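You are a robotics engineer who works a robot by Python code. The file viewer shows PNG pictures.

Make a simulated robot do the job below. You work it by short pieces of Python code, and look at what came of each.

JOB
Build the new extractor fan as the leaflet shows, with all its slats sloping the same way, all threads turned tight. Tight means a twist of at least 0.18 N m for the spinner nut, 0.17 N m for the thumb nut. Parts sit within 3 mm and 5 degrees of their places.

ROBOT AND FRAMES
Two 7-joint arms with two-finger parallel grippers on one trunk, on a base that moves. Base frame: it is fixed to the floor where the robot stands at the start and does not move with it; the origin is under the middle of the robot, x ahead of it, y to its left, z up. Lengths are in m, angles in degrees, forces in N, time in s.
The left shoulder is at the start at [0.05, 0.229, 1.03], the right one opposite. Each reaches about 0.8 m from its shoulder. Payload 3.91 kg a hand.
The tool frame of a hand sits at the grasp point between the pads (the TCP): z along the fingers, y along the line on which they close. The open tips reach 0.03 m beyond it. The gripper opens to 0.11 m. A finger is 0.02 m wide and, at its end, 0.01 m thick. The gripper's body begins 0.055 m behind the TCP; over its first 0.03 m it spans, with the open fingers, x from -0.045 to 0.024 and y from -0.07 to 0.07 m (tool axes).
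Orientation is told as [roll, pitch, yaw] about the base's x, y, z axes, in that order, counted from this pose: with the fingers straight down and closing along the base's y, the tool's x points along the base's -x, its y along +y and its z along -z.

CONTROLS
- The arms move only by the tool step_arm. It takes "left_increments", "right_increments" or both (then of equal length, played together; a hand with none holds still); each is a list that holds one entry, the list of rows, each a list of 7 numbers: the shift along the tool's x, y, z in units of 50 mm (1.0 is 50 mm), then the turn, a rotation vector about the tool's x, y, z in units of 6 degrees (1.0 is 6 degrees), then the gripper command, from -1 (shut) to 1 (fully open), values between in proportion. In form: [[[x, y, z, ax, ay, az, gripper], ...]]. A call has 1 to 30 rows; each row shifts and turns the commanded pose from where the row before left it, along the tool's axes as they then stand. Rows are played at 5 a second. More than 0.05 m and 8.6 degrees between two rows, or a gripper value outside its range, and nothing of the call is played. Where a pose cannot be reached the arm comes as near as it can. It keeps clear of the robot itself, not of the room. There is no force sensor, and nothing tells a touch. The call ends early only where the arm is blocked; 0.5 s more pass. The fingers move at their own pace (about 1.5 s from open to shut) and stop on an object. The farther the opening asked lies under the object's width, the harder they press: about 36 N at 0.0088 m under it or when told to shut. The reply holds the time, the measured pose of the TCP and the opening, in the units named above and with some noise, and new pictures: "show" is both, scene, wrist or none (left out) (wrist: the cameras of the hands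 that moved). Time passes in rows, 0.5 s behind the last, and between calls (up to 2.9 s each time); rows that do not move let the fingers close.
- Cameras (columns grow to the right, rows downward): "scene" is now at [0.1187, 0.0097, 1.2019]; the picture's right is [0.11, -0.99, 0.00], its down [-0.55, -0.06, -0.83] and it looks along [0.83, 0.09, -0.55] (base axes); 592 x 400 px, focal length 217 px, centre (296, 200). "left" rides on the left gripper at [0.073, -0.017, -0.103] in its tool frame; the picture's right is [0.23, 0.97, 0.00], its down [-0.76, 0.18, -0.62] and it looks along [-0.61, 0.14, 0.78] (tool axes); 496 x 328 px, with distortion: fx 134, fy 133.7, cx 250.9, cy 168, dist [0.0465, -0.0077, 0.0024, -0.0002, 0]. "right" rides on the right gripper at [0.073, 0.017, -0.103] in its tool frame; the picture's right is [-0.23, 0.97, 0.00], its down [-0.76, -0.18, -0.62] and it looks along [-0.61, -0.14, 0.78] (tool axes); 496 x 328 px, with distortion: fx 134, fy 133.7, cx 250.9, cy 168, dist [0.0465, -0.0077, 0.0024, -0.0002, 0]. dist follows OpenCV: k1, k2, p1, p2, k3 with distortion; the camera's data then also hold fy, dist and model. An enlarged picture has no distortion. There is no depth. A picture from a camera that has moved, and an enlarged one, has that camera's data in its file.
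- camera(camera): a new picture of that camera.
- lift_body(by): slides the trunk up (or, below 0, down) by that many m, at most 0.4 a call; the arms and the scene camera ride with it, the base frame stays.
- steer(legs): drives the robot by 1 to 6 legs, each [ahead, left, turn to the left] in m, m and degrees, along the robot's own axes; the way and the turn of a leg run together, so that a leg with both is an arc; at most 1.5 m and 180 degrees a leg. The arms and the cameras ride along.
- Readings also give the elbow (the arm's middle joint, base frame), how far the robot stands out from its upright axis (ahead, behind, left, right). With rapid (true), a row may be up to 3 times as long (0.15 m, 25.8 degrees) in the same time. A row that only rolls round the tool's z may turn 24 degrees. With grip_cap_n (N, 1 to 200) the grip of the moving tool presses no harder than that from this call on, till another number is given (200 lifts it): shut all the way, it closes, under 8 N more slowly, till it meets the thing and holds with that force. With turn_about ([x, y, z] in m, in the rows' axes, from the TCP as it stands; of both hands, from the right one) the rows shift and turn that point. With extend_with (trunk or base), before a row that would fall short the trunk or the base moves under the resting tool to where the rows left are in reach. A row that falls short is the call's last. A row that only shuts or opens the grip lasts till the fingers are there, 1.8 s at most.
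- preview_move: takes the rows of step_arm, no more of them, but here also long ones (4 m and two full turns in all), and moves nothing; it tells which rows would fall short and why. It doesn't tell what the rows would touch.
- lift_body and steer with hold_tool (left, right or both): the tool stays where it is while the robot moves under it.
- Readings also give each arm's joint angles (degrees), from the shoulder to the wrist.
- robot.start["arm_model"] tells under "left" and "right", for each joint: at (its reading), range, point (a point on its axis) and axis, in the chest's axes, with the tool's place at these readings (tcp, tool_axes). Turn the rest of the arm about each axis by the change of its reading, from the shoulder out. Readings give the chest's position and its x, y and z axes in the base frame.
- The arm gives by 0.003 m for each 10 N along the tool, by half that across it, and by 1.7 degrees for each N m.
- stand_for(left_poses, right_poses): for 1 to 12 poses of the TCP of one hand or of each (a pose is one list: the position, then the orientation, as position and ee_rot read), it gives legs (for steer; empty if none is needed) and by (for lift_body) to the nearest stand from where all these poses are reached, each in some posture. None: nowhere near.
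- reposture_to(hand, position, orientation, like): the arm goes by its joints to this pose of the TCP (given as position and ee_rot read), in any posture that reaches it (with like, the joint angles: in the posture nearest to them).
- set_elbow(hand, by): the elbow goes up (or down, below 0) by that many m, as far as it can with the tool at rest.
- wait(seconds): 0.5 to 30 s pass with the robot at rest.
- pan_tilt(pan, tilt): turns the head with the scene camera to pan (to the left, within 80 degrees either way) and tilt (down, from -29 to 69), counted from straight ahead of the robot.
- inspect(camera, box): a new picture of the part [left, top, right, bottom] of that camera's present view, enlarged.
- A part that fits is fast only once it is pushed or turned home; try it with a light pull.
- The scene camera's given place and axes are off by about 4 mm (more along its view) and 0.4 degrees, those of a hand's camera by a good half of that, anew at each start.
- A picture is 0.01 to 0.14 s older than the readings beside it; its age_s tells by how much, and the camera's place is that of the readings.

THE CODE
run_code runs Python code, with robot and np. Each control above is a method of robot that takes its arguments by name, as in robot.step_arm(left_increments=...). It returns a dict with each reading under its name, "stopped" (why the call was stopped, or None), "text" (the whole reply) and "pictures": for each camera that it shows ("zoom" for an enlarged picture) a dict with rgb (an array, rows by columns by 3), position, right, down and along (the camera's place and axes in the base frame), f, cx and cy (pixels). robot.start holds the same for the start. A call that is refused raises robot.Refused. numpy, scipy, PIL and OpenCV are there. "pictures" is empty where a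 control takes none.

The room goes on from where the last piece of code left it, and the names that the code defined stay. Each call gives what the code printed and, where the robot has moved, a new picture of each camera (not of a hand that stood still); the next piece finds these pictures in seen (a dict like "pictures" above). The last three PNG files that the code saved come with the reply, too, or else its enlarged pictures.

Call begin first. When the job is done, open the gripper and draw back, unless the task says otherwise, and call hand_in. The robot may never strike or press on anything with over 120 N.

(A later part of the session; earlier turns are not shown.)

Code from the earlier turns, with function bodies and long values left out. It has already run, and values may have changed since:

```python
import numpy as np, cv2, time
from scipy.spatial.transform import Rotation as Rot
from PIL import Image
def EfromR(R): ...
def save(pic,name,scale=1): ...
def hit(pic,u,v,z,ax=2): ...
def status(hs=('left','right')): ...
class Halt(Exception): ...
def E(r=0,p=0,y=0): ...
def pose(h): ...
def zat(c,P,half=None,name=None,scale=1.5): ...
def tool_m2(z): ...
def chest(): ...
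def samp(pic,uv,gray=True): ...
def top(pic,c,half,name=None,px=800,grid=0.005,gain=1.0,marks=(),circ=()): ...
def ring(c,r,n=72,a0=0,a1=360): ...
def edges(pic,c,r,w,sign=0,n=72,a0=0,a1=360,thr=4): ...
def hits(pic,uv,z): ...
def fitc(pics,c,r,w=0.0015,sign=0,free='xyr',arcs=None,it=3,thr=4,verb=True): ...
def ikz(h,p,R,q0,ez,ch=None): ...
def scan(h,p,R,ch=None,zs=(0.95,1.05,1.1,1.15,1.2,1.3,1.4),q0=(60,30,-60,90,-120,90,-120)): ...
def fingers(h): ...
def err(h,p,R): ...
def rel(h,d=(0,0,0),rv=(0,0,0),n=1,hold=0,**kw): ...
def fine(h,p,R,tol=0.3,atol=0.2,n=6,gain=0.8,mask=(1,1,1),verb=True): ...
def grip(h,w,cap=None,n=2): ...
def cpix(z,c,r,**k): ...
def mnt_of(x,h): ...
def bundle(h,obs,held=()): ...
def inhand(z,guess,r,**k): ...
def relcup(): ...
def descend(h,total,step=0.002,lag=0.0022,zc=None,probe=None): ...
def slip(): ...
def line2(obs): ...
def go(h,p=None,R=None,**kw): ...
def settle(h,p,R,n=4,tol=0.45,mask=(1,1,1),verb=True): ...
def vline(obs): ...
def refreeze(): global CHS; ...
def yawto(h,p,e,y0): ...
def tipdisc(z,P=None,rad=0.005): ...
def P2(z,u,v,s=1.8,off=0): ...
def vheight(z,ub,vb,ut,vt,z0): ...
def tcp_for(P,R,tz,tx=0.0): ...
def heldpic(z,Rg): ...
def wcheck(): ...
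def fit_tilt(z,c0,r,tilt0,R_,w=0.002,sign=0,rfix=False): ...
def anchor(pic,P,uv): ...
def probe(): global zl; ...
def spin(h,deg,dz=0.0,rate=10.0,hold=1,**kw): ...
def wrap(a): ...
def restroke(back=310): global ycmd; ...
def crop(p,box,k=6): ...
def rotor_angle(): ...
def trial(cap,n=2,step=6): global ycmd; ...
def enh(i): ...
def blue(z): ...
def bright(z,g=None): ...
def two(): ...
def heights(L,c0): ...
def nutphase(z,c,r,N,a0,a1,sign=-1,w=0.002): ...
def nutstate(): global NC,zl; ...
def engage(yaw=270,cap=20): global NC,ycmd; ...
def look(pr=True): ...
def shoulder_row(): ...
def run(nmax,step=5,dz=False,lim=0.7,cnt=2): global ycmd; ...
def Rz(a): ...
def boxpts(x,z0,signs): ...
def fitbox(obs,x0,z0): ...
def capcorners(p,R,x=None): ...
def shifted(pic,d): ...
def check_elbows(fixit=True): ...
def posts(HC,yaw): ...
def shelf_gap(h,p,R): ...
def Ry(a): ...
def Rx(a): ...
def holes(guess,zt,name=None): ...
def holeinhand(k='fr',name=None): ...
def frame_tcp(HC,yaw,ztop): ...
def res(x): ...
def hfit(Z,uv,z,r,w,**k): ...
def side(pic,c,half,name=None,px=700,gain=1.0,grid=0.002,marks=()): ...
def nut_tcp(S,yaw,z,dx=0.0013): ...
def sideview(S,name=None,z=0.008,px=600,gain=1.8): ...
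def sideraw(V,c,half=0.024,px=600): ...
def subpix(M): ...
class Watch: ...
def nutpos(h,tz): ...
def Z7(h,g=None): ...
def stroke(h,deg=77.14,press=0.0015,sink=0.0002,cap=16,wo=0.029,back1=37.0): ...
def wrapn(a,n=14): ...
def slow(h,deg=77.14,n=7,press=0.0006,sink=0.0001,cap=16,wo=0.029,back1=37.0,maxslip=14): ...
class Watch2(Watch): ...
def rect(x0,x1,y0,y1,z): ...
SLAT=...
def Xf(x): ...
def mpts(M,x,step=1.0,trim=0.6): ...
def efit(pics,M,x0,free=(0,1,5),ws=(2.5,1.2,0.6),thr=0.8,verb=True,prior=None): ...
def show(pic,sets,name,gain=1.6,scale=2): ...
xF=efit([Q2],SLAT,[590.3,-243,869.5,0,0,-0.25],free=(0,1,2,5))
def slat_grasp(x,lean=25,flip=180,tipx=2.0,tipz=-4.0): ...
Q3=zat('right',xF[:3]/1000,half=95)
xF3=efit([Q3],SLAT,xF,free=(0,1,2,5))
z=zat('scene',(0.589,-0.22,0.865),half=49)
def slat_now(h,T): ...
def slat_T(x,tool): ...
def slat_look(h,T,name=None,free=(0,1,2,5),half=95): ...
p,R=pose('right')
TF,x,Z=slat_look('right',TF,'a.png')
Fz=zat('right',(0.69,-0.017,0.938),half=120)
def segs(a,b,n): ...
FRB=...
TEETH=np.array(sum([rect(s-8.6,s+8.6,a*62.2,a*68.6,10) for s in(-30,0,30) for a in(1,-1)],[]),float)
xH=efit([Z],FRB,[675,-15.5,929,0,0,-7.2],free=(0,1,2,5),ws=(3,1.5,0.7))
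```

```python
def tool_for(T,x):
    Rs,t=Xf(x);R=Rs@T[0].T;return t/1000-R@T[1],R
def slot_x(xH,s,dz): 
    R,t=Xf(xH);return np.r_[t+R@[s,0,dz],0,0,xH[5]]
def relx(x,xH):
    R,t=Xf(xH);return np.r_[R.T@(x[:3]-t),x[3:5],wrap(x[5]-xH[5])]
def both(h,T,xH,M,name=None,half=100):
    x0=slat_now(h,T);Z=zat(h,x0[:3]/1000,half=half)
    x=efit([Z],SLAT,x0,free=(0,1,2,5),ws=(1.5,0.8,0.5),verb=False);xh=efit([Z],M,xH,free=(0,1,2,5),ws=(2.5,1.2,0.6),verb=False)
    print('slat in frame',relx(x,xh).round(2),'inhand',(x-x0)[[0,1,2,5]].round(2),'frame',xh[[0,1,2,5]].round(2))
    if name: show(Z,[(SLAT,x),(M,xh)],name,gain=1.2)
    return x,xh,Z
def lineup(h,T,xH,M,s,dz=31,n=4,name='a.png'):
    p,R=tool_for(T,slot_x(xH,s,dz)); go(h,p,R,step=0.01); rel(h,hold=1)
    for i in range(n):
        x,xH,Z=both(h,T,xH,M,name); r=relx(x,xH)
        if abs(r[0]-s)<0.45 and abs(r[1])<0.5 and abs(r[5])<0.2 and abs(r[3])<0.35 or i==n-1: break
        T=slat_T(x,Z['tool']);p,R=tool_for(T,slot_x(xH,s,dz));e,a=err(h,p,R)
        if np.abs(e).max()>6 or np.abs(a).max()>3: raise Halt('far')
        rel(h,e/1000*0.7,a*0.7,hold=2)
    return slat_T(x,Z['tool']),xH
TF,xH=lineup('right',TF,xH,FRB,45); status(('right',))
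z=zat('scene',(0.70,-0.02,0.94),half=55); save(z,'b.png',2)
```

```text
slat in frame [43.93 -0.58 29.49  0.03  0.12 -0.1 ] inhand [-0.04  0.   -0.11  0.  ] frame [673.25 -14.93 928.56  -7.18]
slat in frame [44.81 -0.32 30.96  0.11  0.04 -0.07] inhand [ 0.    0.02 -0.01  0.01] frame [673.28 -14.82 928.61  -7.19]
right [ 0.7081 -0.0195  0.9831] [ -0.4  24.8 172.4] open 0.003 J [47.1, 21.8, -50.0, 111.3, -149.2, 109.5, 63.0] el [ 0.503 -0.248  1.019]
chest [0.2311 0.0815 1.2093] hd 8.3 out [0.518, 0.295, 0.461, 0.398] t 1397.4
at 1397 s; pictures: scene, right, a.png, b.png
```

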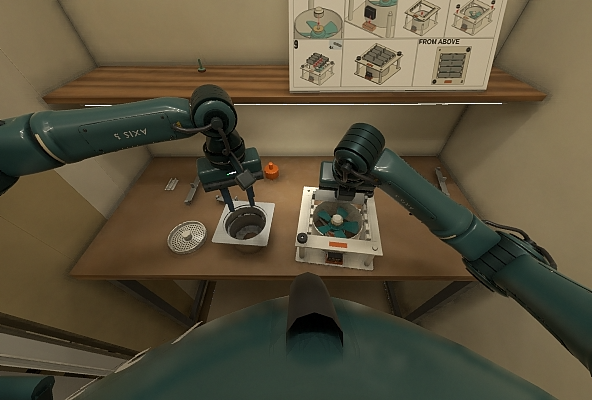

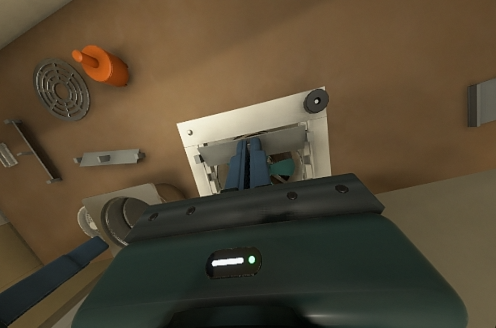

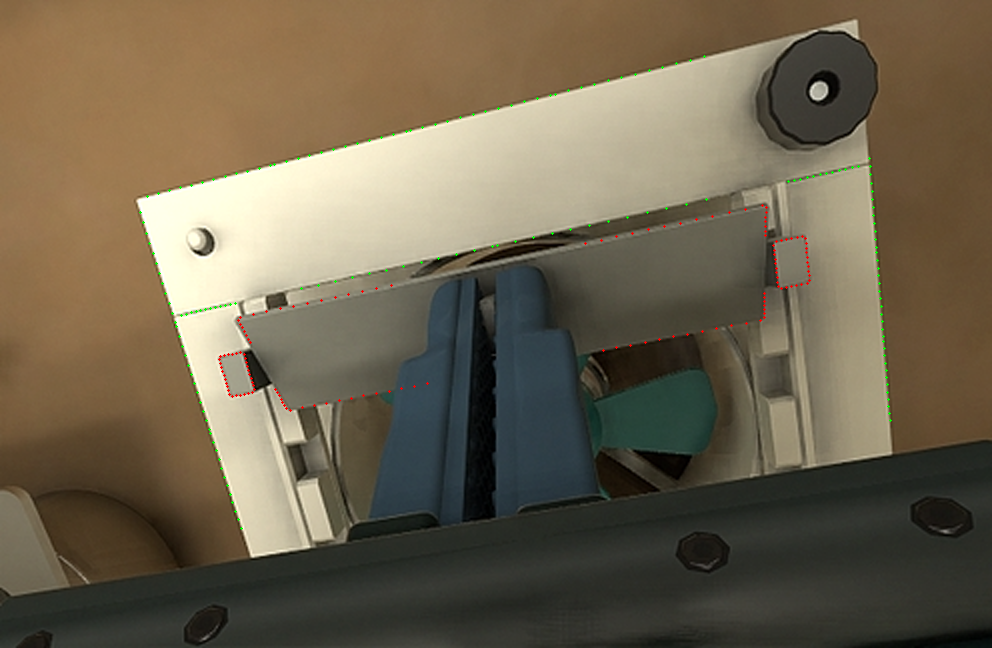

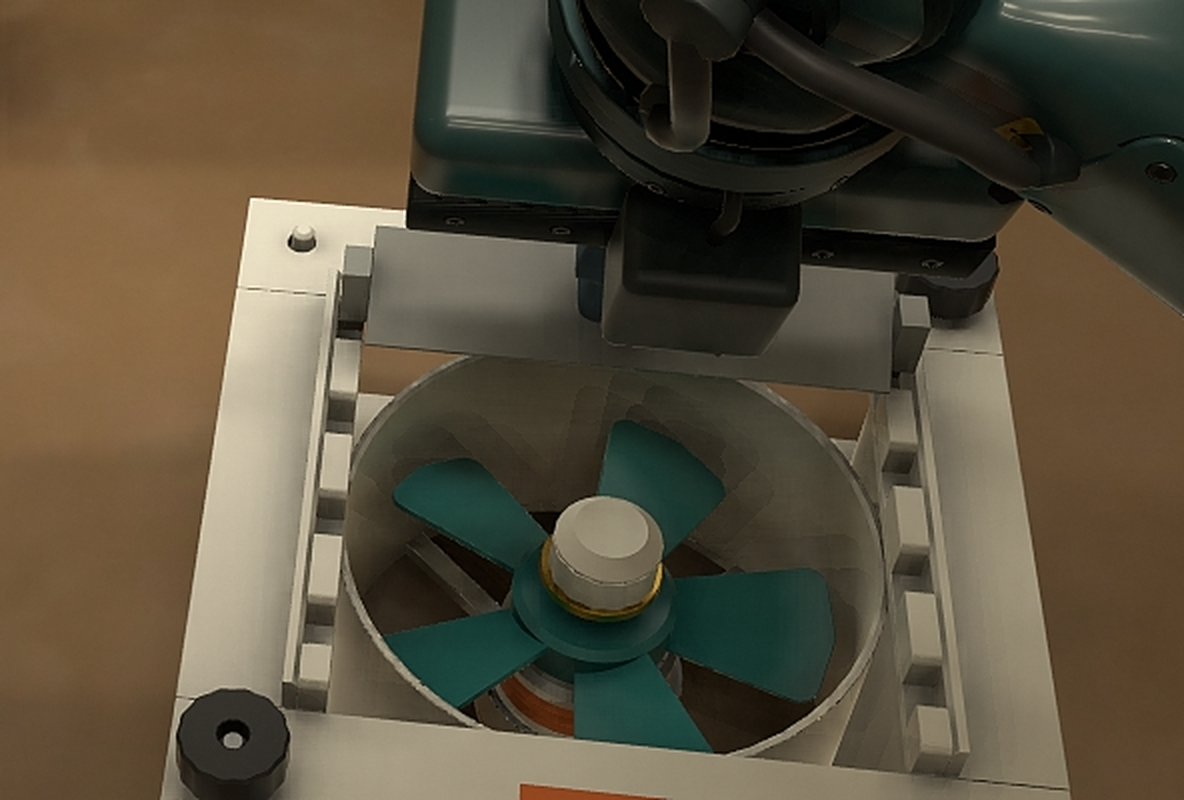

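```python
zc=descend('right',0.0165,step=0.0015,lag=0.0024)
x,xH,Z=both('right',TF,xH,FRB,'a.png')
z=zat('scene',(0.70,-0.02,0.94),half=55); save(z,'b.png',2)
```

```text
cmd 981.6 [708.2 -20.8 982.1] [ -0.2  24.8 172.6] lag 0.5 0.003 
cmd 980.1 [708.2 -20.5 980.2] [ -0.3  24.8 172.5] lag 0.1 0.003 
cmd 978.6 [708.3 -20.5 978.6] [ -0.3  24.8 172.5] lag -0.0 0.003 
cmd 977.1 [708.6 -19.9 977.9] [ -0.3  24.9 172.5] lag 0.8 0.003 
cmd 975.6 [707.8 -19.2 976.5] [ -0.3  24.8 172.5] lag 0.9 0.003 
cmd 974.1 [708.9 -19.1 974.5] [ -0.3  24.7 172.6] lag 0.4 0.003 
cmd 972.6 [708.8 -19.3 973.2] [ -0.3  24.8 172.5] lag 0.6 0.003 
cmd 971.1 [708.8 -19.9 972.3] [ -0.3  24.8 172.5] lag 1.2 0.003 
cmd 969.6 [708.5 -19.3 970.7] [ -0.3  24.8 172.6] lag 1.1 0.003 
cmd 968.1 [708.8 -19.6 968.1] [ -0.2  24.8 172.5] lag -0.0 0.003 
cmd 966.6 [708.7 -19.2 968.1] [ -0.3  24.8 172.7] lag 1.5 0.003 
slat in frame [45.09 -0.09 17.61  0.05  0.11 -0.01] inhand [ 0.04 -0.11  0.09 -0.06] frame [673.59 -14.88 927.    -7.13]
at 1404 s; pictures: scene, right, a.png, b.png
```

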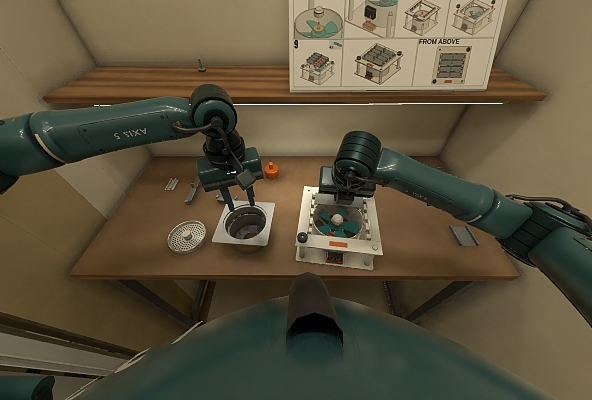

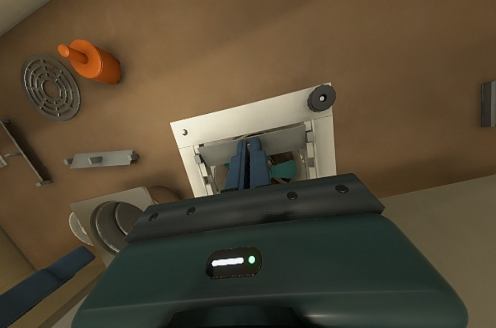

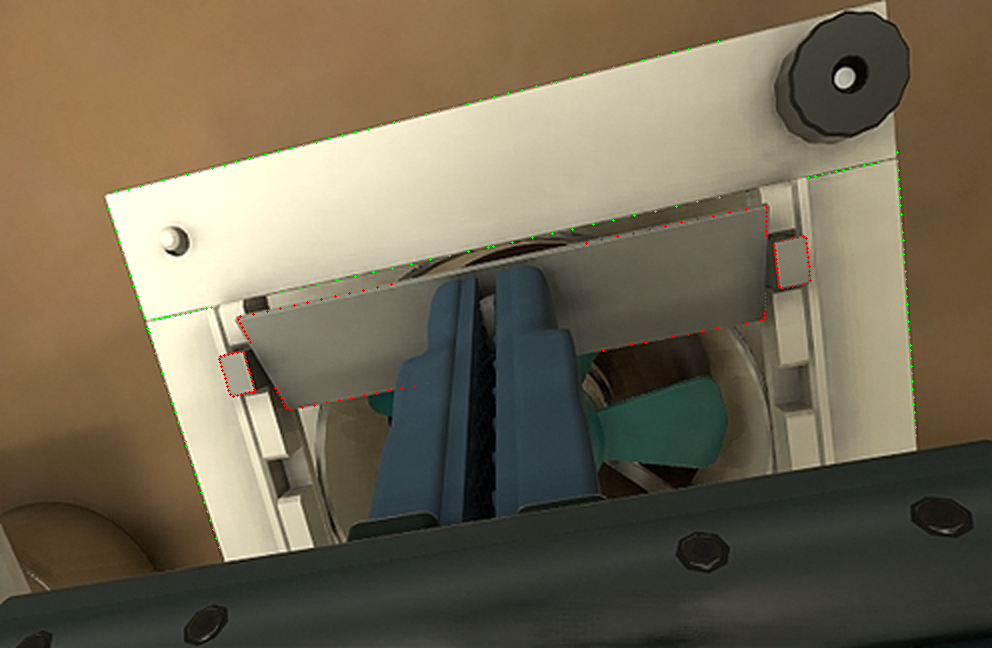

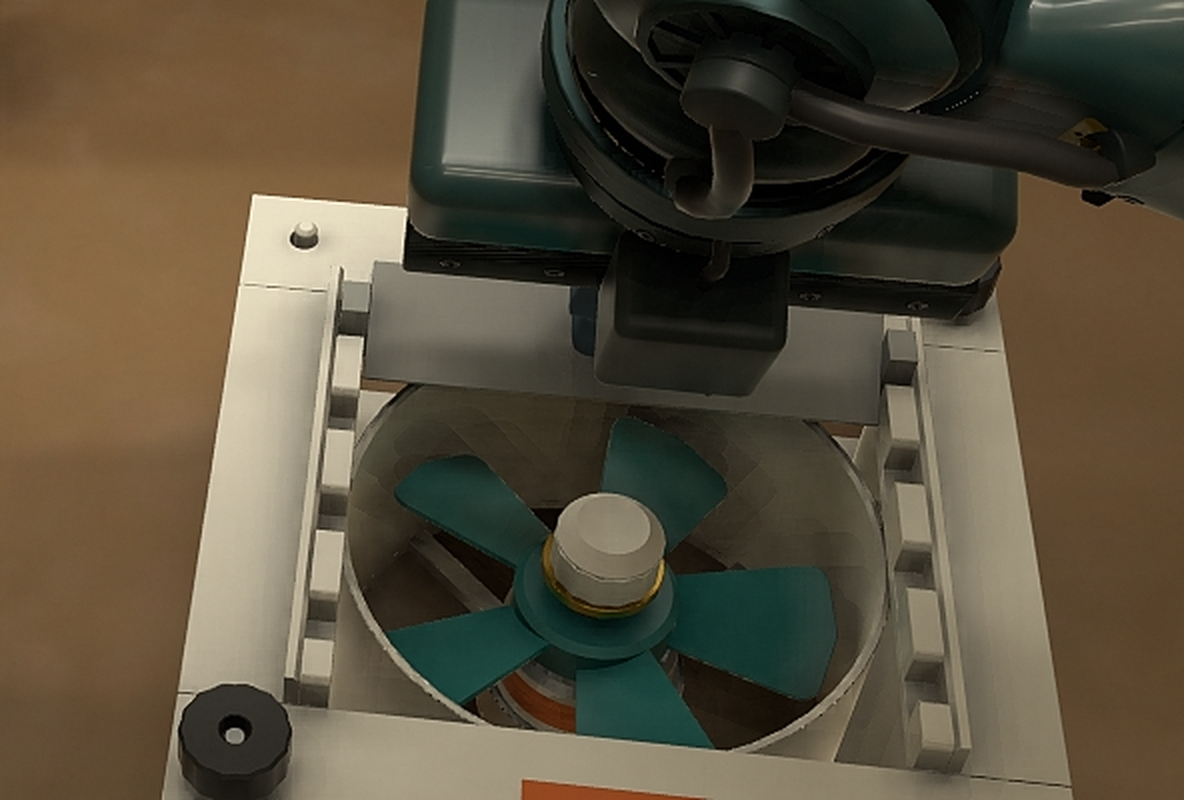

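```python
zc=descend('right',0.0045,step=0.0015,lag=0.0045,zc=zc)
x,xH,Z=both('right',TF,xH,FRB,'a.png'); status(('right',))
```

```text
cmd 965.1 [709.2 -20.1 968.5] [ -0.3  24.8 172.5] lag 3.4 0.003 
cmd 963.6 [709.5 -19.7 970.3] [ -0.5  25.  172.5] lag 6.7 0.003 
code187:22: RuntimeWarning: invalid value encountered in log
  I=sum(samp(pic,Q+t[:,None]*o) for o in(-1,0,1))/3;I=np.log(I+8)*60;I=cv2.GaussianBlur(I,(7,1),1.2)
slat in frame [45.02 -0.22 17.52  0.21 -0.08  0.01] inhand [-0.01 -0.16  0.03 -0.08] frame [674.6  -15.19 929.28  -7.27]
right [ 0.7095 -0.0197  0.9703] [ -0.5  25.  172.5] open 0.003 J [58.7, 29.4, -66.3, 110.6, -138.3, 99.1, 74.5] el [ 0.526 -0.284  1.07 ]
chest [0.2311 0.0815 1.2097] hd 8.3 out [0.518, 0.295, 0.461, 0.431] t 1404.7
at 1405 s; pictures: scene, a.png
```

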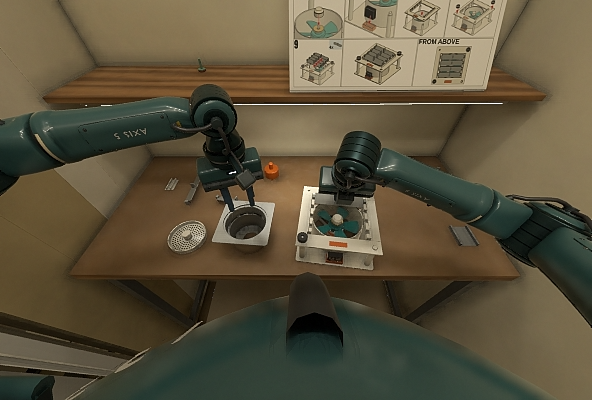

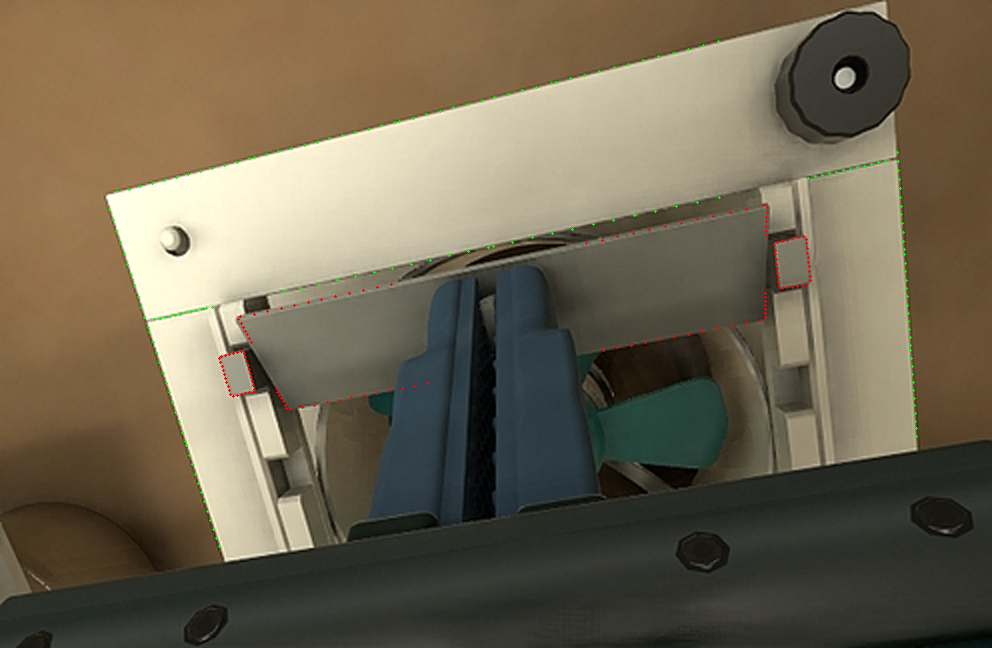

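```python
def release(h,zc):
    p,R=pose(h); rel(h,[0,0,min(max(p[2]-zc-0.0015,0),0.005)],hold=1)
    grip(h,0.016,n=4); p,R=pose(h)
    go(h,p-R[:,2]*0.012+[0,0,0.018],R,step=0.01)
release('right',zc)
Z=zat('right',x[:3]/1000,half=100)
xs=efit([Z],SLAT,x,free=(0,1,2,5),ws=(2.5,1.2,0.6));xH=efit([Z],FRB,xH,free=(0,1,2,5));print(relx(xs,xH).round(2)); show(Z,[(SLAT,xs)],'a.png',gain=1.1)
for c in ([0.231,0.0815,1.21],[0.29,0.07,1.21]):
    ch2=(np.array(c),chest()[1]); print('== chest',c)
    scan('right',(0.868,-0.378,0.893),E(0,-35,-90),ch=ch2,zs=(1.0,1.05),q0=(50,30,-20,60,-150,95,-90))
    scan('right',(0.645,-0.01,0.97),E(0,-35,-187),ch=ch2,zs=(1.1,1.25),q0=(80,30,-80,80,-100,95,50))
    scan('right',(0.645,-0.01,1.0),E(0,-35,-187),ch=ch2,zs=(1.1,1.25),q0=(80,30,-80,80,-100,95,50))
    scan('left',(0.847,0.435,0.89),E(0,25,90),ch=ch2,zs=(1.0,1.05),q0=(50,30,-20,60,-150,95,-90))
    scan('left',(0.65,-0.012,0.97),E(0,25,173),ch=ch2,zs=(1.05,1.15),q0=(80,10,-80,100,-120,95,80))
```

```text
opening 0.0158
fit [718.62 -22.2  945.57   0.21  -0.08  -7.4 ] n [140] of 140 mad 0.147
fit [673.93 -16.14 927.86   0.     0.    -7.39] n [168] of 168 mad 0.052
[45.1  -0.27 17.71  0.21 -0.08 -0.02]
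== chest [0.231, 0.0815, 1.21]
right (0.868, -0.378, 0.893) [ -0. -35. -90.]
    [  73.   15.  -76.    8. -138.   71.  -88.] err 2.2 2.2 el [ 0.575 -0.209  1.128] wr [ 0.859 -0.269  1.049]
    [  73.   15.  -76.    8. -138.   71.  -88.] err 2.2 2.2 el [ 0.575 -0.209  1.128] wr [ 0.859 -0.269  1.049]
right (0.645, -0.01, 0.97) [  0. -35. 173.]
    [ 67.  22. -69.  79. -81. 113.  67.] err 0.0 0.0 el [ 0.554 -0.247  1.1  ] wr [ 0.753 -0.023  1.126]
    [ 100.   19. -122.   79.  -44.   84.   53.] err 0.0 0.0 el [ 0.577 -0.233  1.25 ] wr [ 0.753 -0.023  1.126]
right (0.645, -0.01, 1.0) [  0. -35. 173.]
    [ 69.  22. -68.  81. -78. 115.  70.] err 0.0 0.0 el [ 0.558 -0.248  1.113] wr [ 0.753 -0.023  1.156]
    [  99.   22. -115.   81.  -47.   89.   56.] err 0.0 0.0 el [ 0.573 -0.245  1.25 ] wr [ 0.753 -0.023  1.156]
left (0.847, 0.435, 0.89) [ 0. 25. 90.]
    [  72.   21.  -22.    8. -129.   86. -111.] err 1.9 2.1 el [0.564 0.413 1.135] wr [0.839 0.512 1.064]
    [  72.   21.  -22.    8. -129.   86. -111.] err 1.9 2.1 el [0.564 0.413 1.136] wr [0.839 0.512 1.064]
left (0.65, -0.012, 0.97) [  0.  25. 173.]
    [  58.   -2.  -72.   98. -147.  104.   74.] err 0.0 0.0 el [0.545 0.283 1.05 ] wr [ 0.57  -0.002  1.142]
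    [  79.    1.  -92.   98. -126.   89.   90.] err 0.0 0.0 el [0.585 0.298 1.15 ] wr [ 0.57  -0.002  1.142]
== chest [0.29, 0.07, 1.21]
right (0.868, -0.378, 0.893) [ -0. -35. -90.]
    [  54.   31.  -43.   54. -164.   96.  -82.] err 0.0 0.0 el [ 0.57  -0.305  1.06 ] wr [ 0.868 -0.269  1.049]
    [  54.   31.  -43.   54. -164.   96.  -82.] err 0.0 0.0 el [ 0.57  -0.305  1.06 ] wr [ 0.868 -0.269  1.049]
right (0.645, -0.01, 0.97) [  0. -35. 173.]
    [ 66.  27. -74.  95. -76. 106.  77.] err 0.0 0.0 el [ 0.603 -0.283  1.1  ] wr [ 0.753 -0.023  1.126]
    [ 100.   24. -119.   95.  -48.   78.   63.] err 0.0 0.0 el [ 0.629 -0.267  1.25 ] wr [ 0.753 -0.023  1.126]
right (0.645, -0.01, 1.0) [  0. -35. 173.]
    [ 66.  26. -68.  96. -75. 111.  81.] err 0.0 0.0 el [ 0.605 -0.279  1.1  ] wr [ 0.753 -0.023  1.156]
    [ 100.   26. -112.   96.  -49.   83.   66.] err 0.0 0.0 el [ 0.624 -0.278  1.25 ] wr [ 0.753 -0.023  1.156]
left (0.847, 0.435, 0.89) [ 0. 25. 90.]
    [  48.   18.   15.   49. -156.  109. -107.] err 0.0 0.0 el [0.572 0.398 1.029] wr [0.847 0.515 1.062]
    [  49.   32.  -19.   49. -120.   98.  -95.] err 0.0 0.0 el [0.552 0.46  1.05 ] wr [0.847 0.515 1.062]
left (0.65, -0.012, 0.97) [  0.  25. 173.]
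    [  58.    0.  -78.  109. -144.  109.   85.] err 0.0 0.0 el [0.605 0.282 1.05 ] wr [ 0.57  -0.002  1.142]
    [  79.    2.  -94.  109. -126.   94.  100.] err 0.0 0.0 el [0.644 0.289 1.15 ] wr [ 0.57  -0.002  1.142]
at 1408 s; pictures: scene, right, a.png
```

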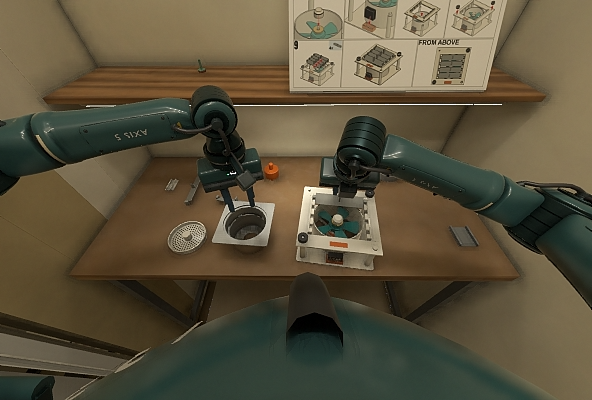

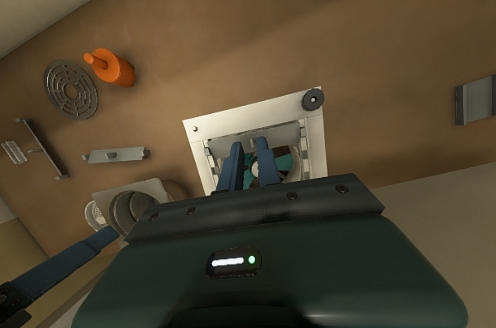

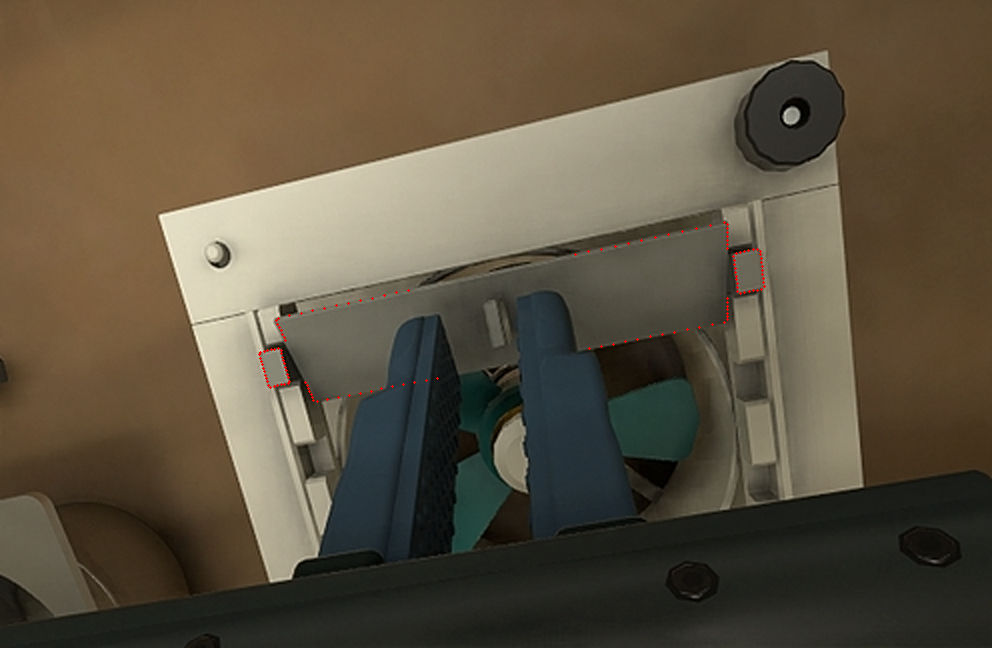

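```python
QB=zat('right',(0.76,0.24,0.865),half=50); save(QB,'a.png',2)
top(QB,(0.76,0.24,0.869),0.09,'b.png',px=900,grid=0.01,gain=1.4)
QL=zat('right',(0.847,0.424,0.865),half=45)
p,R=pose('right'); go('right',p+[0,0,0.012],R,step=0.012)
go('right',(0.73,-0.21,1.0),E(0,15,-180),step=0.025,chunk=2); status()
```

```text
left [0.6623 0.2114 1.0107] [-0.2 -0.  19.6] open 0.0339 J [88.1, 37.9, -89.0, 107.3, -91.5, 90.1, -91.1] el [0.536 0.489 1.202]
right [ 0.7328 -0.2105  0.999 ] [   0.    15.1 -179.8] open 0.0158 J [38.1, 34.3, -18.1, 103.9, -138.2, 112.7, 24.5] el [ 0.457 -0.315  1.016]
chest [0.2311 0.0815 1.2079] hd 8.3 out [0.569, 0.295, 0.461, 0.47] t 1414.1
at 1414 s; pictures: scene, right, a.png, b.png
```

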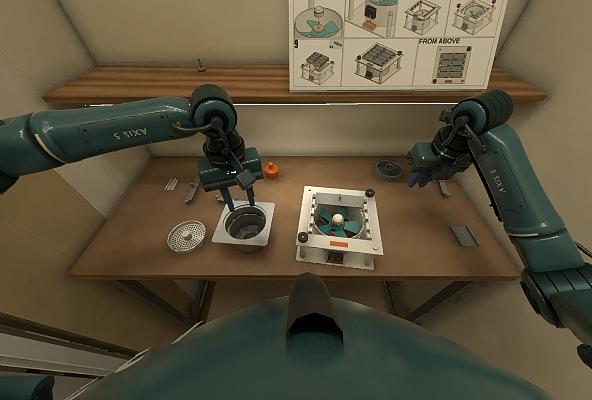

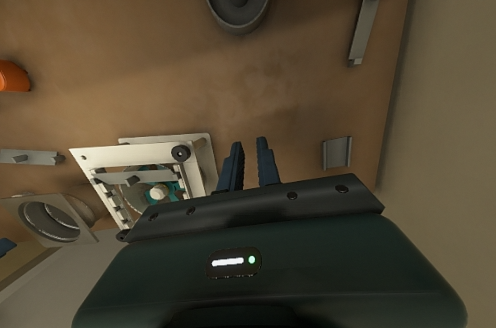

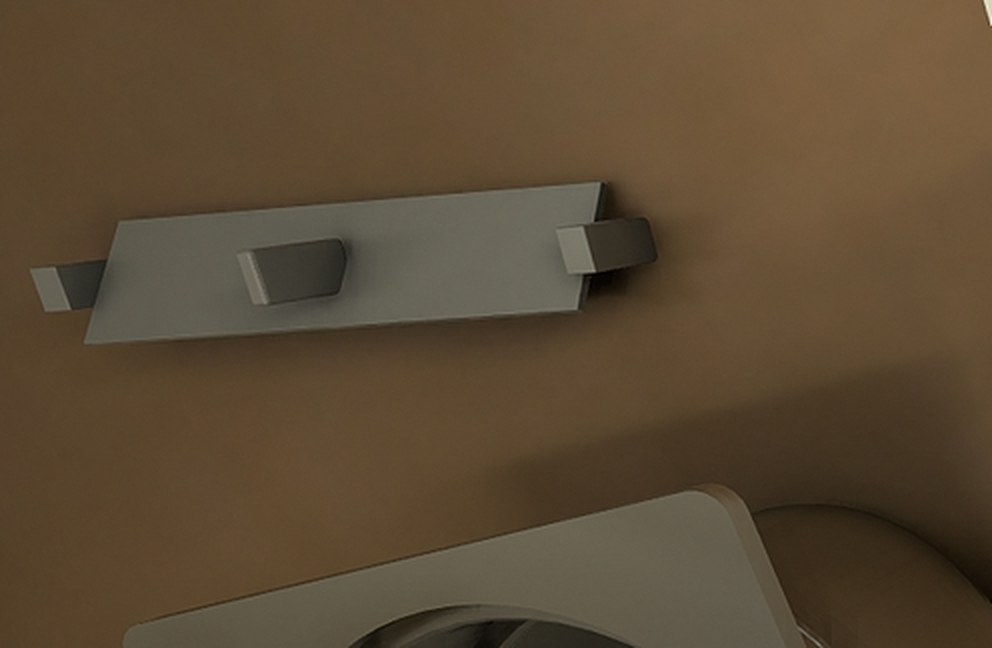

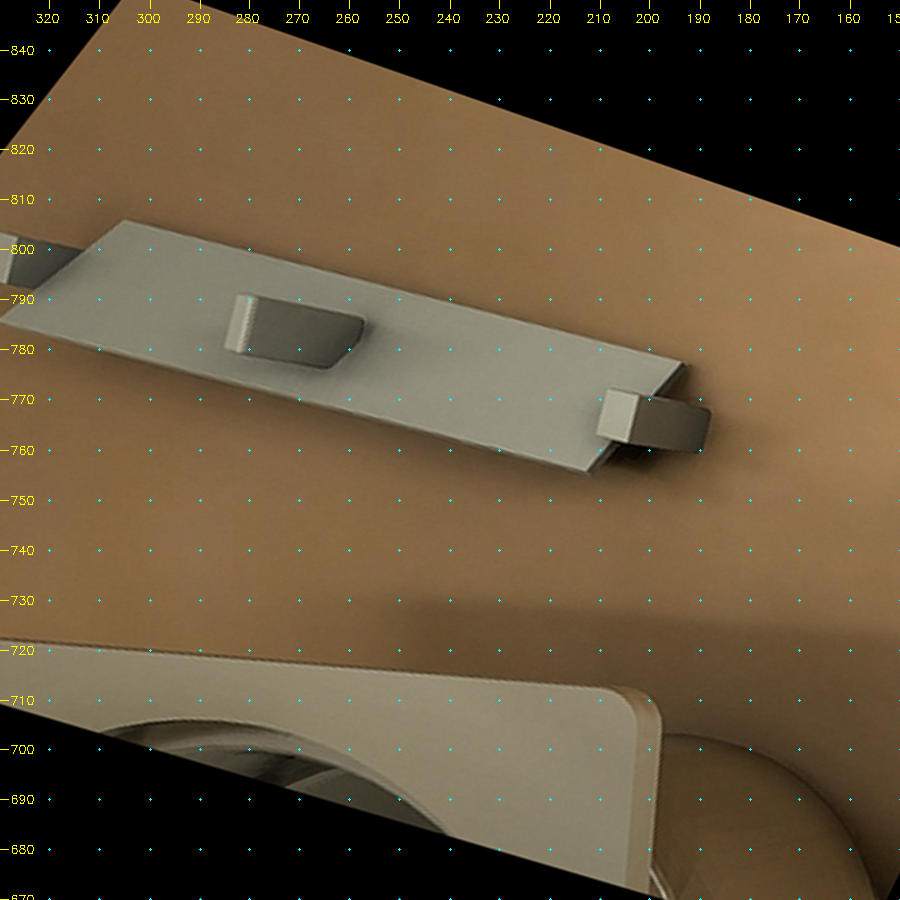

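```python
xB=efit([QB],SLAT,[782.5,268.3,869,0,0,165.7],free=(0,1,5))
xB[2]=866.5
p,R=slat_grasp(xB,lean=0,tipx=-1,tipz=-0.5); print(p,EfromR(R))
scan('left',p,R,zs=(1.0,1.1,1.15),q0=(60,30,-50,80,-120,95,-140))
go('left',(0.745,0.272,0.985),E(0,0,-10),w=0.02,step=0.025,chunk=2)
go('left',(0.752,0.275,0.915),R,step=0.02,chunk=2); status(('left',))
B1=zat('left',xB[:3]/1000,half=100); xB1=efit([B1],SLAT,xB,free=(0,1,2,5),ws=(4,2,1,0.6)); show(B1,[(SLAT,xB1)],'a.png');
```

```text
fit [782.91 268.29 869.     0.     0.   165.74] n [137] of 140 mad 0.128
[0.7839 0.268  0.895 ] [  0.       0.     -14.2643]
left [0.7839 0.268  0.895 ] [  0.   0. -14.]
    [  46.   13.  -28.   71. -150.  108. -172.] err 0.0 0.0 el [0.511 0.369 1.008] wr [0.784 0.268 1.085]
    [  66.   29.  -72.   71. -111.   89. -155.] err 0.0 0.0 el [0.54  0.443 1.1  ] wr [0.784 0.268 1.085]
    [  78.   30.  -93.   71.  -97.   78. -152.] err 0.0 0.0 el [0.553 0.449 1.15 ] wr [0.784 0.268 1.085]
left [0.7517 0.2761 0.9131] [  0.1  -0.1 -14.3] open 0.0198 J [79.2, 36.5, -92.7, 83.0, -97.7, 79.9, -147.0] el [0.536 0.478 1.156]
chest [0.2311 0.0815 1.208 ] hd 8.3 out [0.569, 0.295, 0.461, 0.47] t 1418.3
fit [779.15 268.68 871.7    0.     0.   165.25] n [135] of 140 mad 0.113
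at 1418 s; pictures: scene, left, a.png
```

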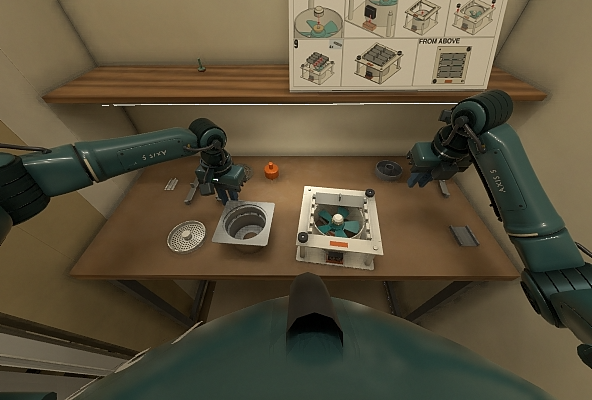

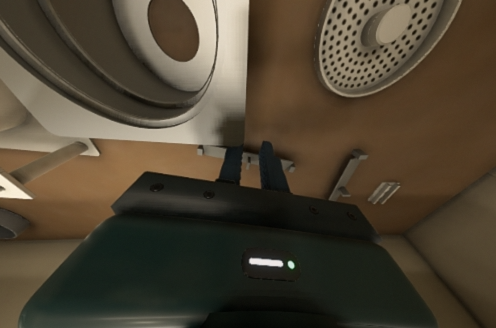

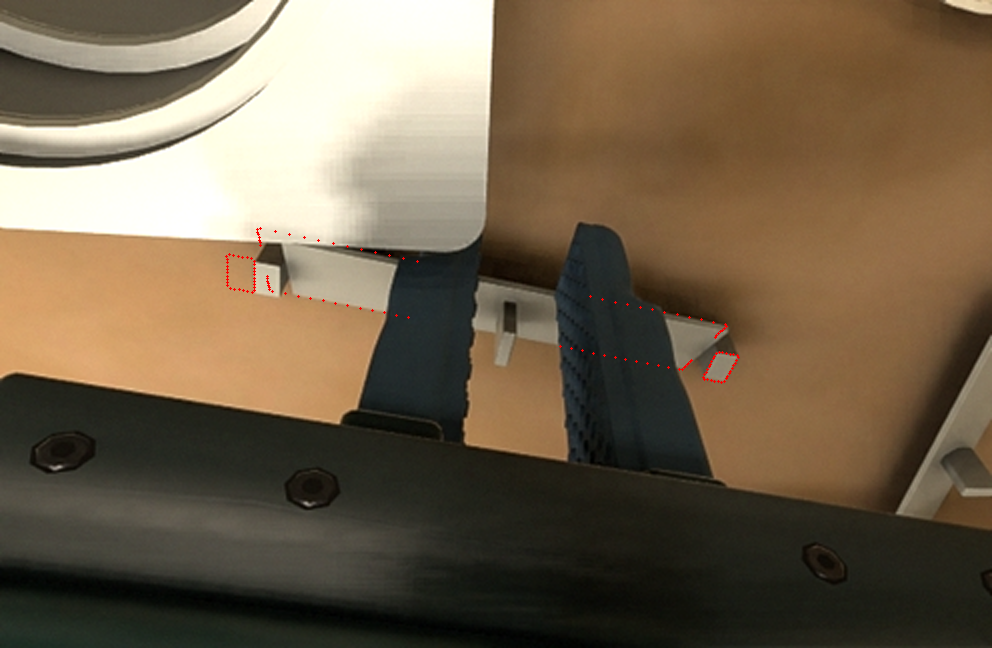

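```python
def slat_init(Z,a,b,hi_toward):
    """a,b: block-top centres in pixels; the depth follows from their distance"""
    from scipy.optimize import brentq
    zz=brentq(lambda z:np.linalg.norm(hit(Z,*a,z)-hit(Z,*b,z))-0.1293,0.80,0.96)
    A,B=hit(Z,*a,zz),hit(Z,*b,zz);d=A-B;yaw=np.degrees(np.arctan2(d[1],d[0]))-90
    if abs(wrap(yaw-hi_toward))>90: yaw=wrap(yaw+180)
    return np.r_[(A+B)*500,0,0,yaw]
x0=slat_init(B1,(268/2,279/2),(721/2,367/2),180);print(x0)
xB1=efit([B1],SLAT,x0,free=(0,1,2,5),ws=(1.5,0.8,0.5)); show(B1,[(SLAT,xB1)],'a.png')
for zz in(0.925,0.93): print([hit(B1,a/2,b/2,zz).round(4) for a,b in((20,229),(440,252),(486,200),(493,10))])
print(hit(QB,690/2,490/2,0.93),hit(QB,135/2,624/2,0.93))
```

```text
[ 785.2969  271.6665  864.0813    0.        0.     -194.6501]
fit [ 785.25  271.56  864.21    0.      0.   -194.53] n [138] of 140 mad 0.097
[array([0.7226, 0.2014, 0.925 ]), array([0.7278, 0.2636, 0.925 ]), array([0.7194, 0.2711, 0.925 ]), array([0.6946, 0.2731, 0.925 ])]
[array([0.7201, 0.2056, 0.93  ]), array([0.725 , 0.2643, 0.93  ]), array([0.7171, 0.2713, 0.93  ]), array([0.6936, 0.2733, 0.93  ])]
[0.7152 0.1491 0.93  ] [0.7246 0.2648 0.93  ]
at 1418 s; pictures: a.png
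```

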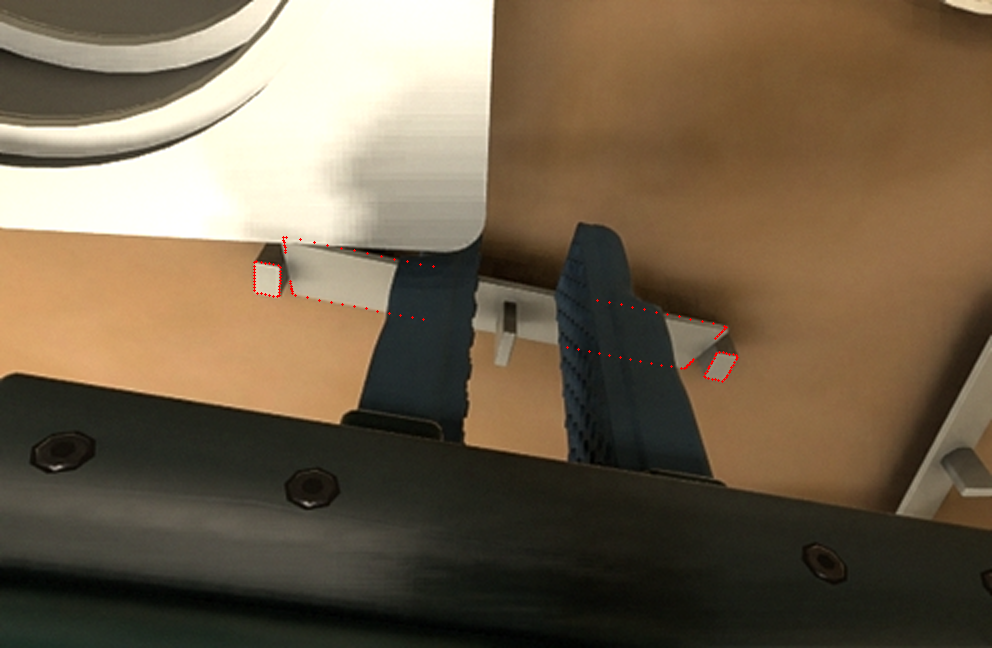

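```python
xB1[5]=wrap(xB1[5])
p,R=slat_grasp(xB1,lean=0,tipx=-1,tipz=-0.3); print(p,EfromR(R))
go('left',p+R@[0.027,0,0]+[0,0,0.007],R,step=0.008,chunk=2)
go('left',p+[0,0,0.005],R,step=0.01,chunk=2); settle('left',p+[0,0,0.004],R,n=2)
B2=zat('left',xB1[:3]/1000,half=95); xB2=efit([B2],SLAT,xB1,free=(0,1,2,5),ws=(2,1,0.5))
p,R=slat_grasp(xB2,lean=0,tipx=-1,tipz=-0.3); go('left',p,R,step=0.004); settle('left',p,R)
B3=zat('left',xB1[:3]/1000,half=95); xB3=efit([B3],SLAT,xB2,free=(0,1,2,5),ws=(2,1,0.5)); show(B3,[(SLAT,xB3)],'a.png')
print((slat_grasp(xB3,lean=0,tipx=-1,tipz=-0.3)[0]-pose('left')[0])*1000); status(('left',))
```

```text
[0.7862 0.2713 0.8929] [  0.       0.     -14.5319]
settle 1 [ 0.11 -0.77  0.16] [ 0.03 -0.39 -0.34]
fit [785.42 271.59 864.57   0.     0.   165.63] n [139] of 140 mad 0.059
settle 0 [-0.15  0.2   0.1 ] [-0.08  0.12 -0.03]
fit [784.31 271.14 865.06   0.     0.   165.55] n [139] of 140 mad 0.168
[-1.2695 -0.2567  0.5945]
left [0.7865 0.2712 0.8932] [  0.1  -0.1 -14.3] open 0.0198 J [77.6, 30.0, -92.6, 70.2, -97.4, 78.1, -153.2] el [0.551 0.448 1.15 ]
chest [0.2311 0.0815 1.208 ] hd 8.3 out [0.604, 0.295, 0.431, 0.47] t 1422.5
at 1423 s; pictures: scene, left, a.png
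```

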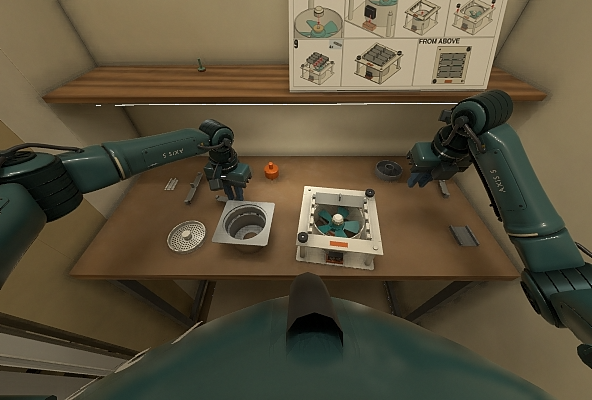

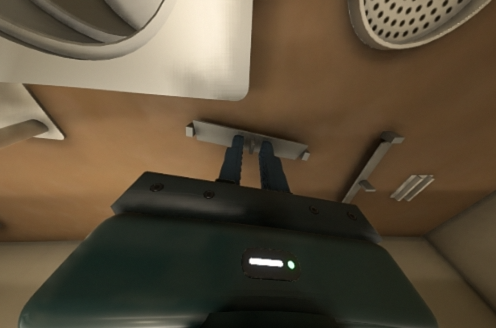

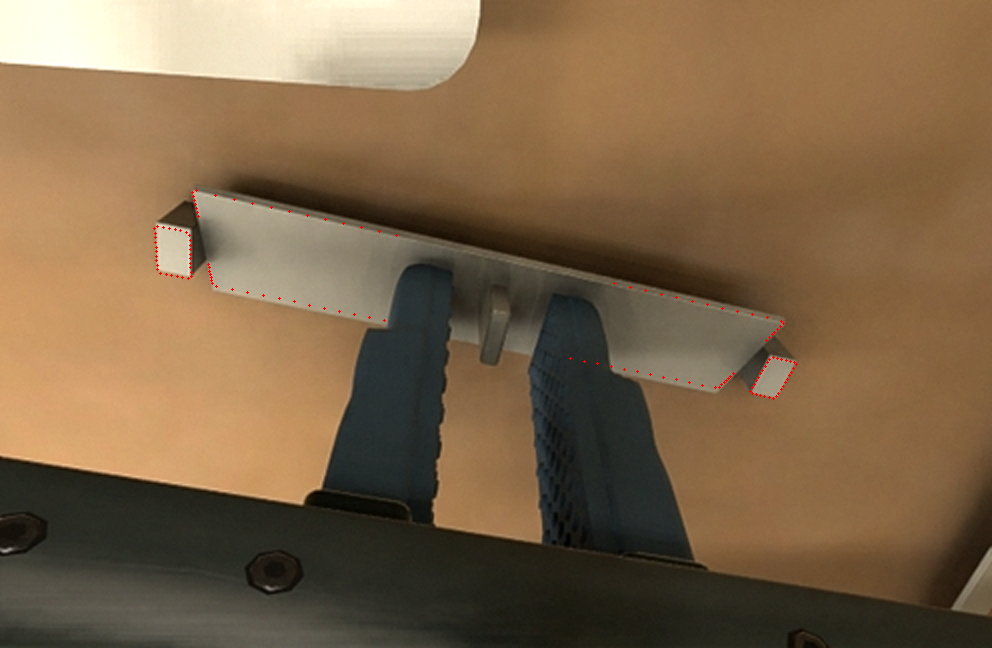

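```python
grip('left',0,cap=25,n=5)
TB=slat_T(xB3,B3['tool']); TB,x,Z=slat_look('left',TB)
p,R=pose('left'); go('left',p+[-0.002,0,0.007],R,step=0.005)
go('left',(0.757,0.27,0.905),E(0,0,-5),step=0.01,ang=3)
go('left',(0.757,0.265,1.0),E(0,0,-5),step=0.02,chunk=3)
go('left',(0.70,0.16,1.005),E(0,0,60),step=0.025,ang=6)
go('left',(0.69,0.08,1.005),E(0,0,172.7),step=0.025,ang=6)
go('left',(0.688,-0.016,1.0),E(0,0,172.7),step=0.025); status()
TB,x,Z=slat_look('left',TB,half=110)
xHl=efit([Z],FRB,xH+[0,0,-2.5,0,0,0],free=(0,1,2,5),ws=(4,2,1,0.6)); show(Z,[(SLAT,x),(FRB,xHl)],'a.png',gain=1.1);
```

```text
opening 0.003
fit [784.18 271.71 865.02  -0.    -0.   165.8 ] n [134] of 140 mad 0.246
  change [-0.12  0.56 -0.05  0.    0.    0.45]
left [ 0.6901 -0.0172  0.9982] [ -0.1   0.  172.9] open 0.003 J [85.1, -4.9, -87.4, 69.1, -95.7, 91.2, 66.6] el [0.585 0.266 1.184]
right [ 0.7333 -0.2112  1.0009] [   0.2   15.2 -179.9] open 0.0158 J [37.9, 33.7, -17.5, 103.8, -139.1, 113.1, 24.0] el [ 0.458 -0.316  1.014]
chest [0.2311 0.0815 1.2099] hd 8.3 out [0.569, 0.295, 0.295, 0.466] t 1438.9
fit [692.65 -17.55 970.15   0.25  -0.1   -7.27] n [135] of 140 mad 0.202
  change [ 0.11 -0.17  0.09  0.    0.   -0.46]
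fit [675.56 -15.87 926.75   0.     0.    -7.62] n [94] of 168 mad 0.062
at 1439 s; pictures: scene, left, a.png
```

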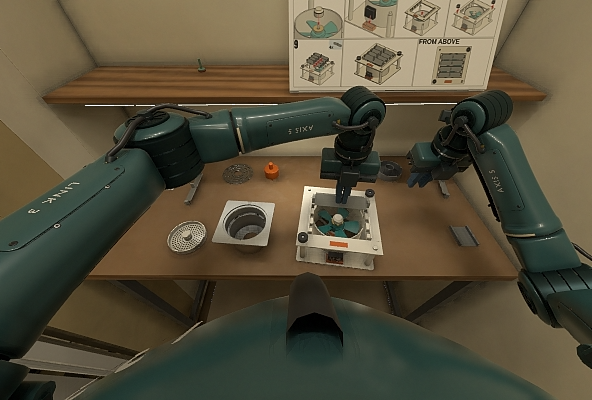

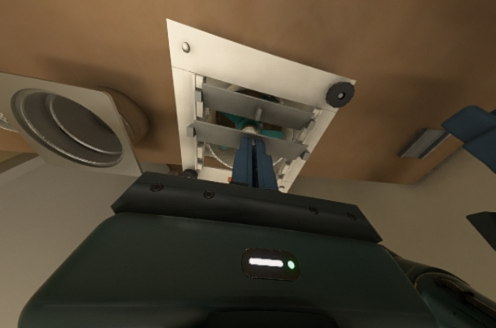

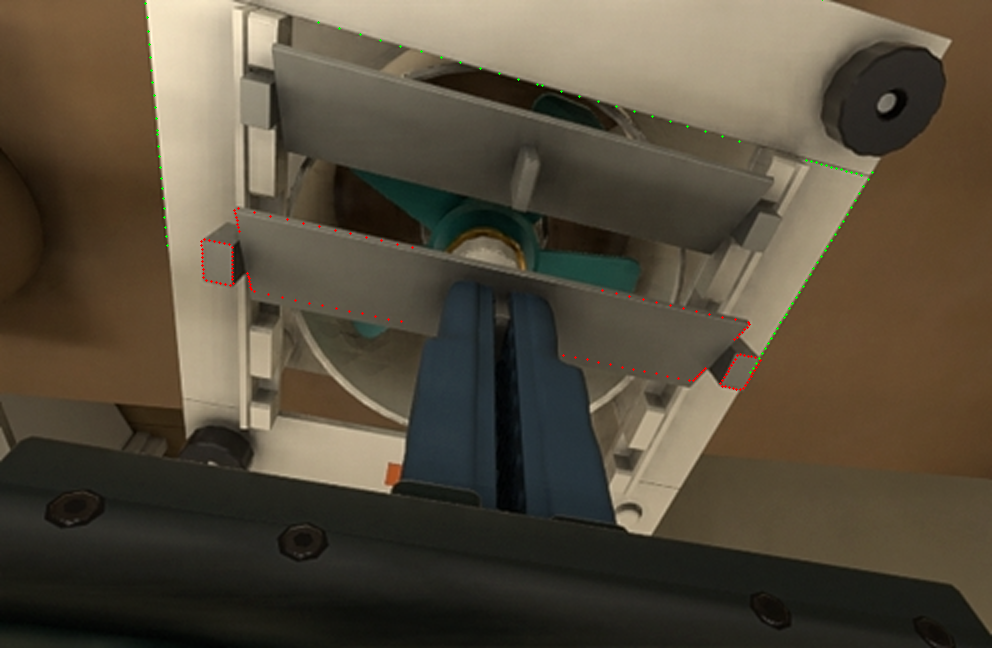

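```python
BLK=SLAT[:8]
def ends(h,x,xH,dx=10,half=45):
    R,t=Xf(x);return [zat(h,(t+R@[dx,s*66,-8])/1000,half=half) for s in(1,-1)]
FRS=np.array(segs((-50,95,0),(92,95,0),5)+segs((-50,-95,0),(64,-95,0),4)+[((62,75,0),(62,93,0)),((62,-75,0),(62,-93,0))],float)
def both2(h,T,xH,sn,name='a.png',dx=12):
    x0=slat_now(h,T);Zs=ends(h,x0,xH,dx)
    x=efit(Zs,BLK,x0,free=(0,1,2,5),ws=(1.5,0.8,0.4),verb=False)
    xn=efit(Zs,BLK,slot_x(xH,sn,17.7),free=(0,1,2,5),ws=(2.0,1.0,0.4),verb=False)
    xh=xn.copy();xh[:3]=xn[:3]-Xf(xn)[0]@[sn,0,17.7]
    print('slat in frame',relx(x,xh).round(2),'inhand',(x-x0)[[0,1,2,5]].round(2),'frame by neighbour',xh[[0,1,2,5]].round(2))
    if name: Image.fromarray(np.hstack([show(Z,[(BLK,x),(BLK,xn),(FRS,xh),(TEETH,xh)],None,gain=1.2,scale=1.5) for Z in Zs])).save(name)
    return x,xh,Zs[0]
x,xh,Z=both2('left',TB,xHl,45); TB=slat_T(x,Z['tool'])
p,R=tool_for(TB,slot_x(xh,15,31.5)); print(p,EfromR(R)); go('left',p,R,step=0.008); rel('left',hold=1)
x,xh,Z=both2('left',TB,xh,45,'b.png')
x_,xh_,_=both('left',TB,xh,FRB,'c.png',half=125)
```

```text
slat in frame [16.67  0.57 43.21  0.25 -0.1   0.29] inhand [-0.35  0.16 -0.25  0.12] frame by neighbour [675.7  -15.8  926.69  -7.44]
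[ 0.6884 -0.0175  0.9865] [  0.109   -0.0947 172.5606]
slat in frame [13.55  0.66 31.86  0.21 -0.05 -0.29] inhand [-0.01 -0.01 -0.   -0.04] frame by neighbour [674.92 -16.07 926.46  -7.46]
slat in frame [13.88  0.84 31.97  0.21 -0.05 -0.15] inhand [ 0.27  0.13  0.18 -0.08] frame [674.86 -16.01 926.54  -7.65]
at 1440 s; pictures: scene, left, a.png, b.png, c.png
```

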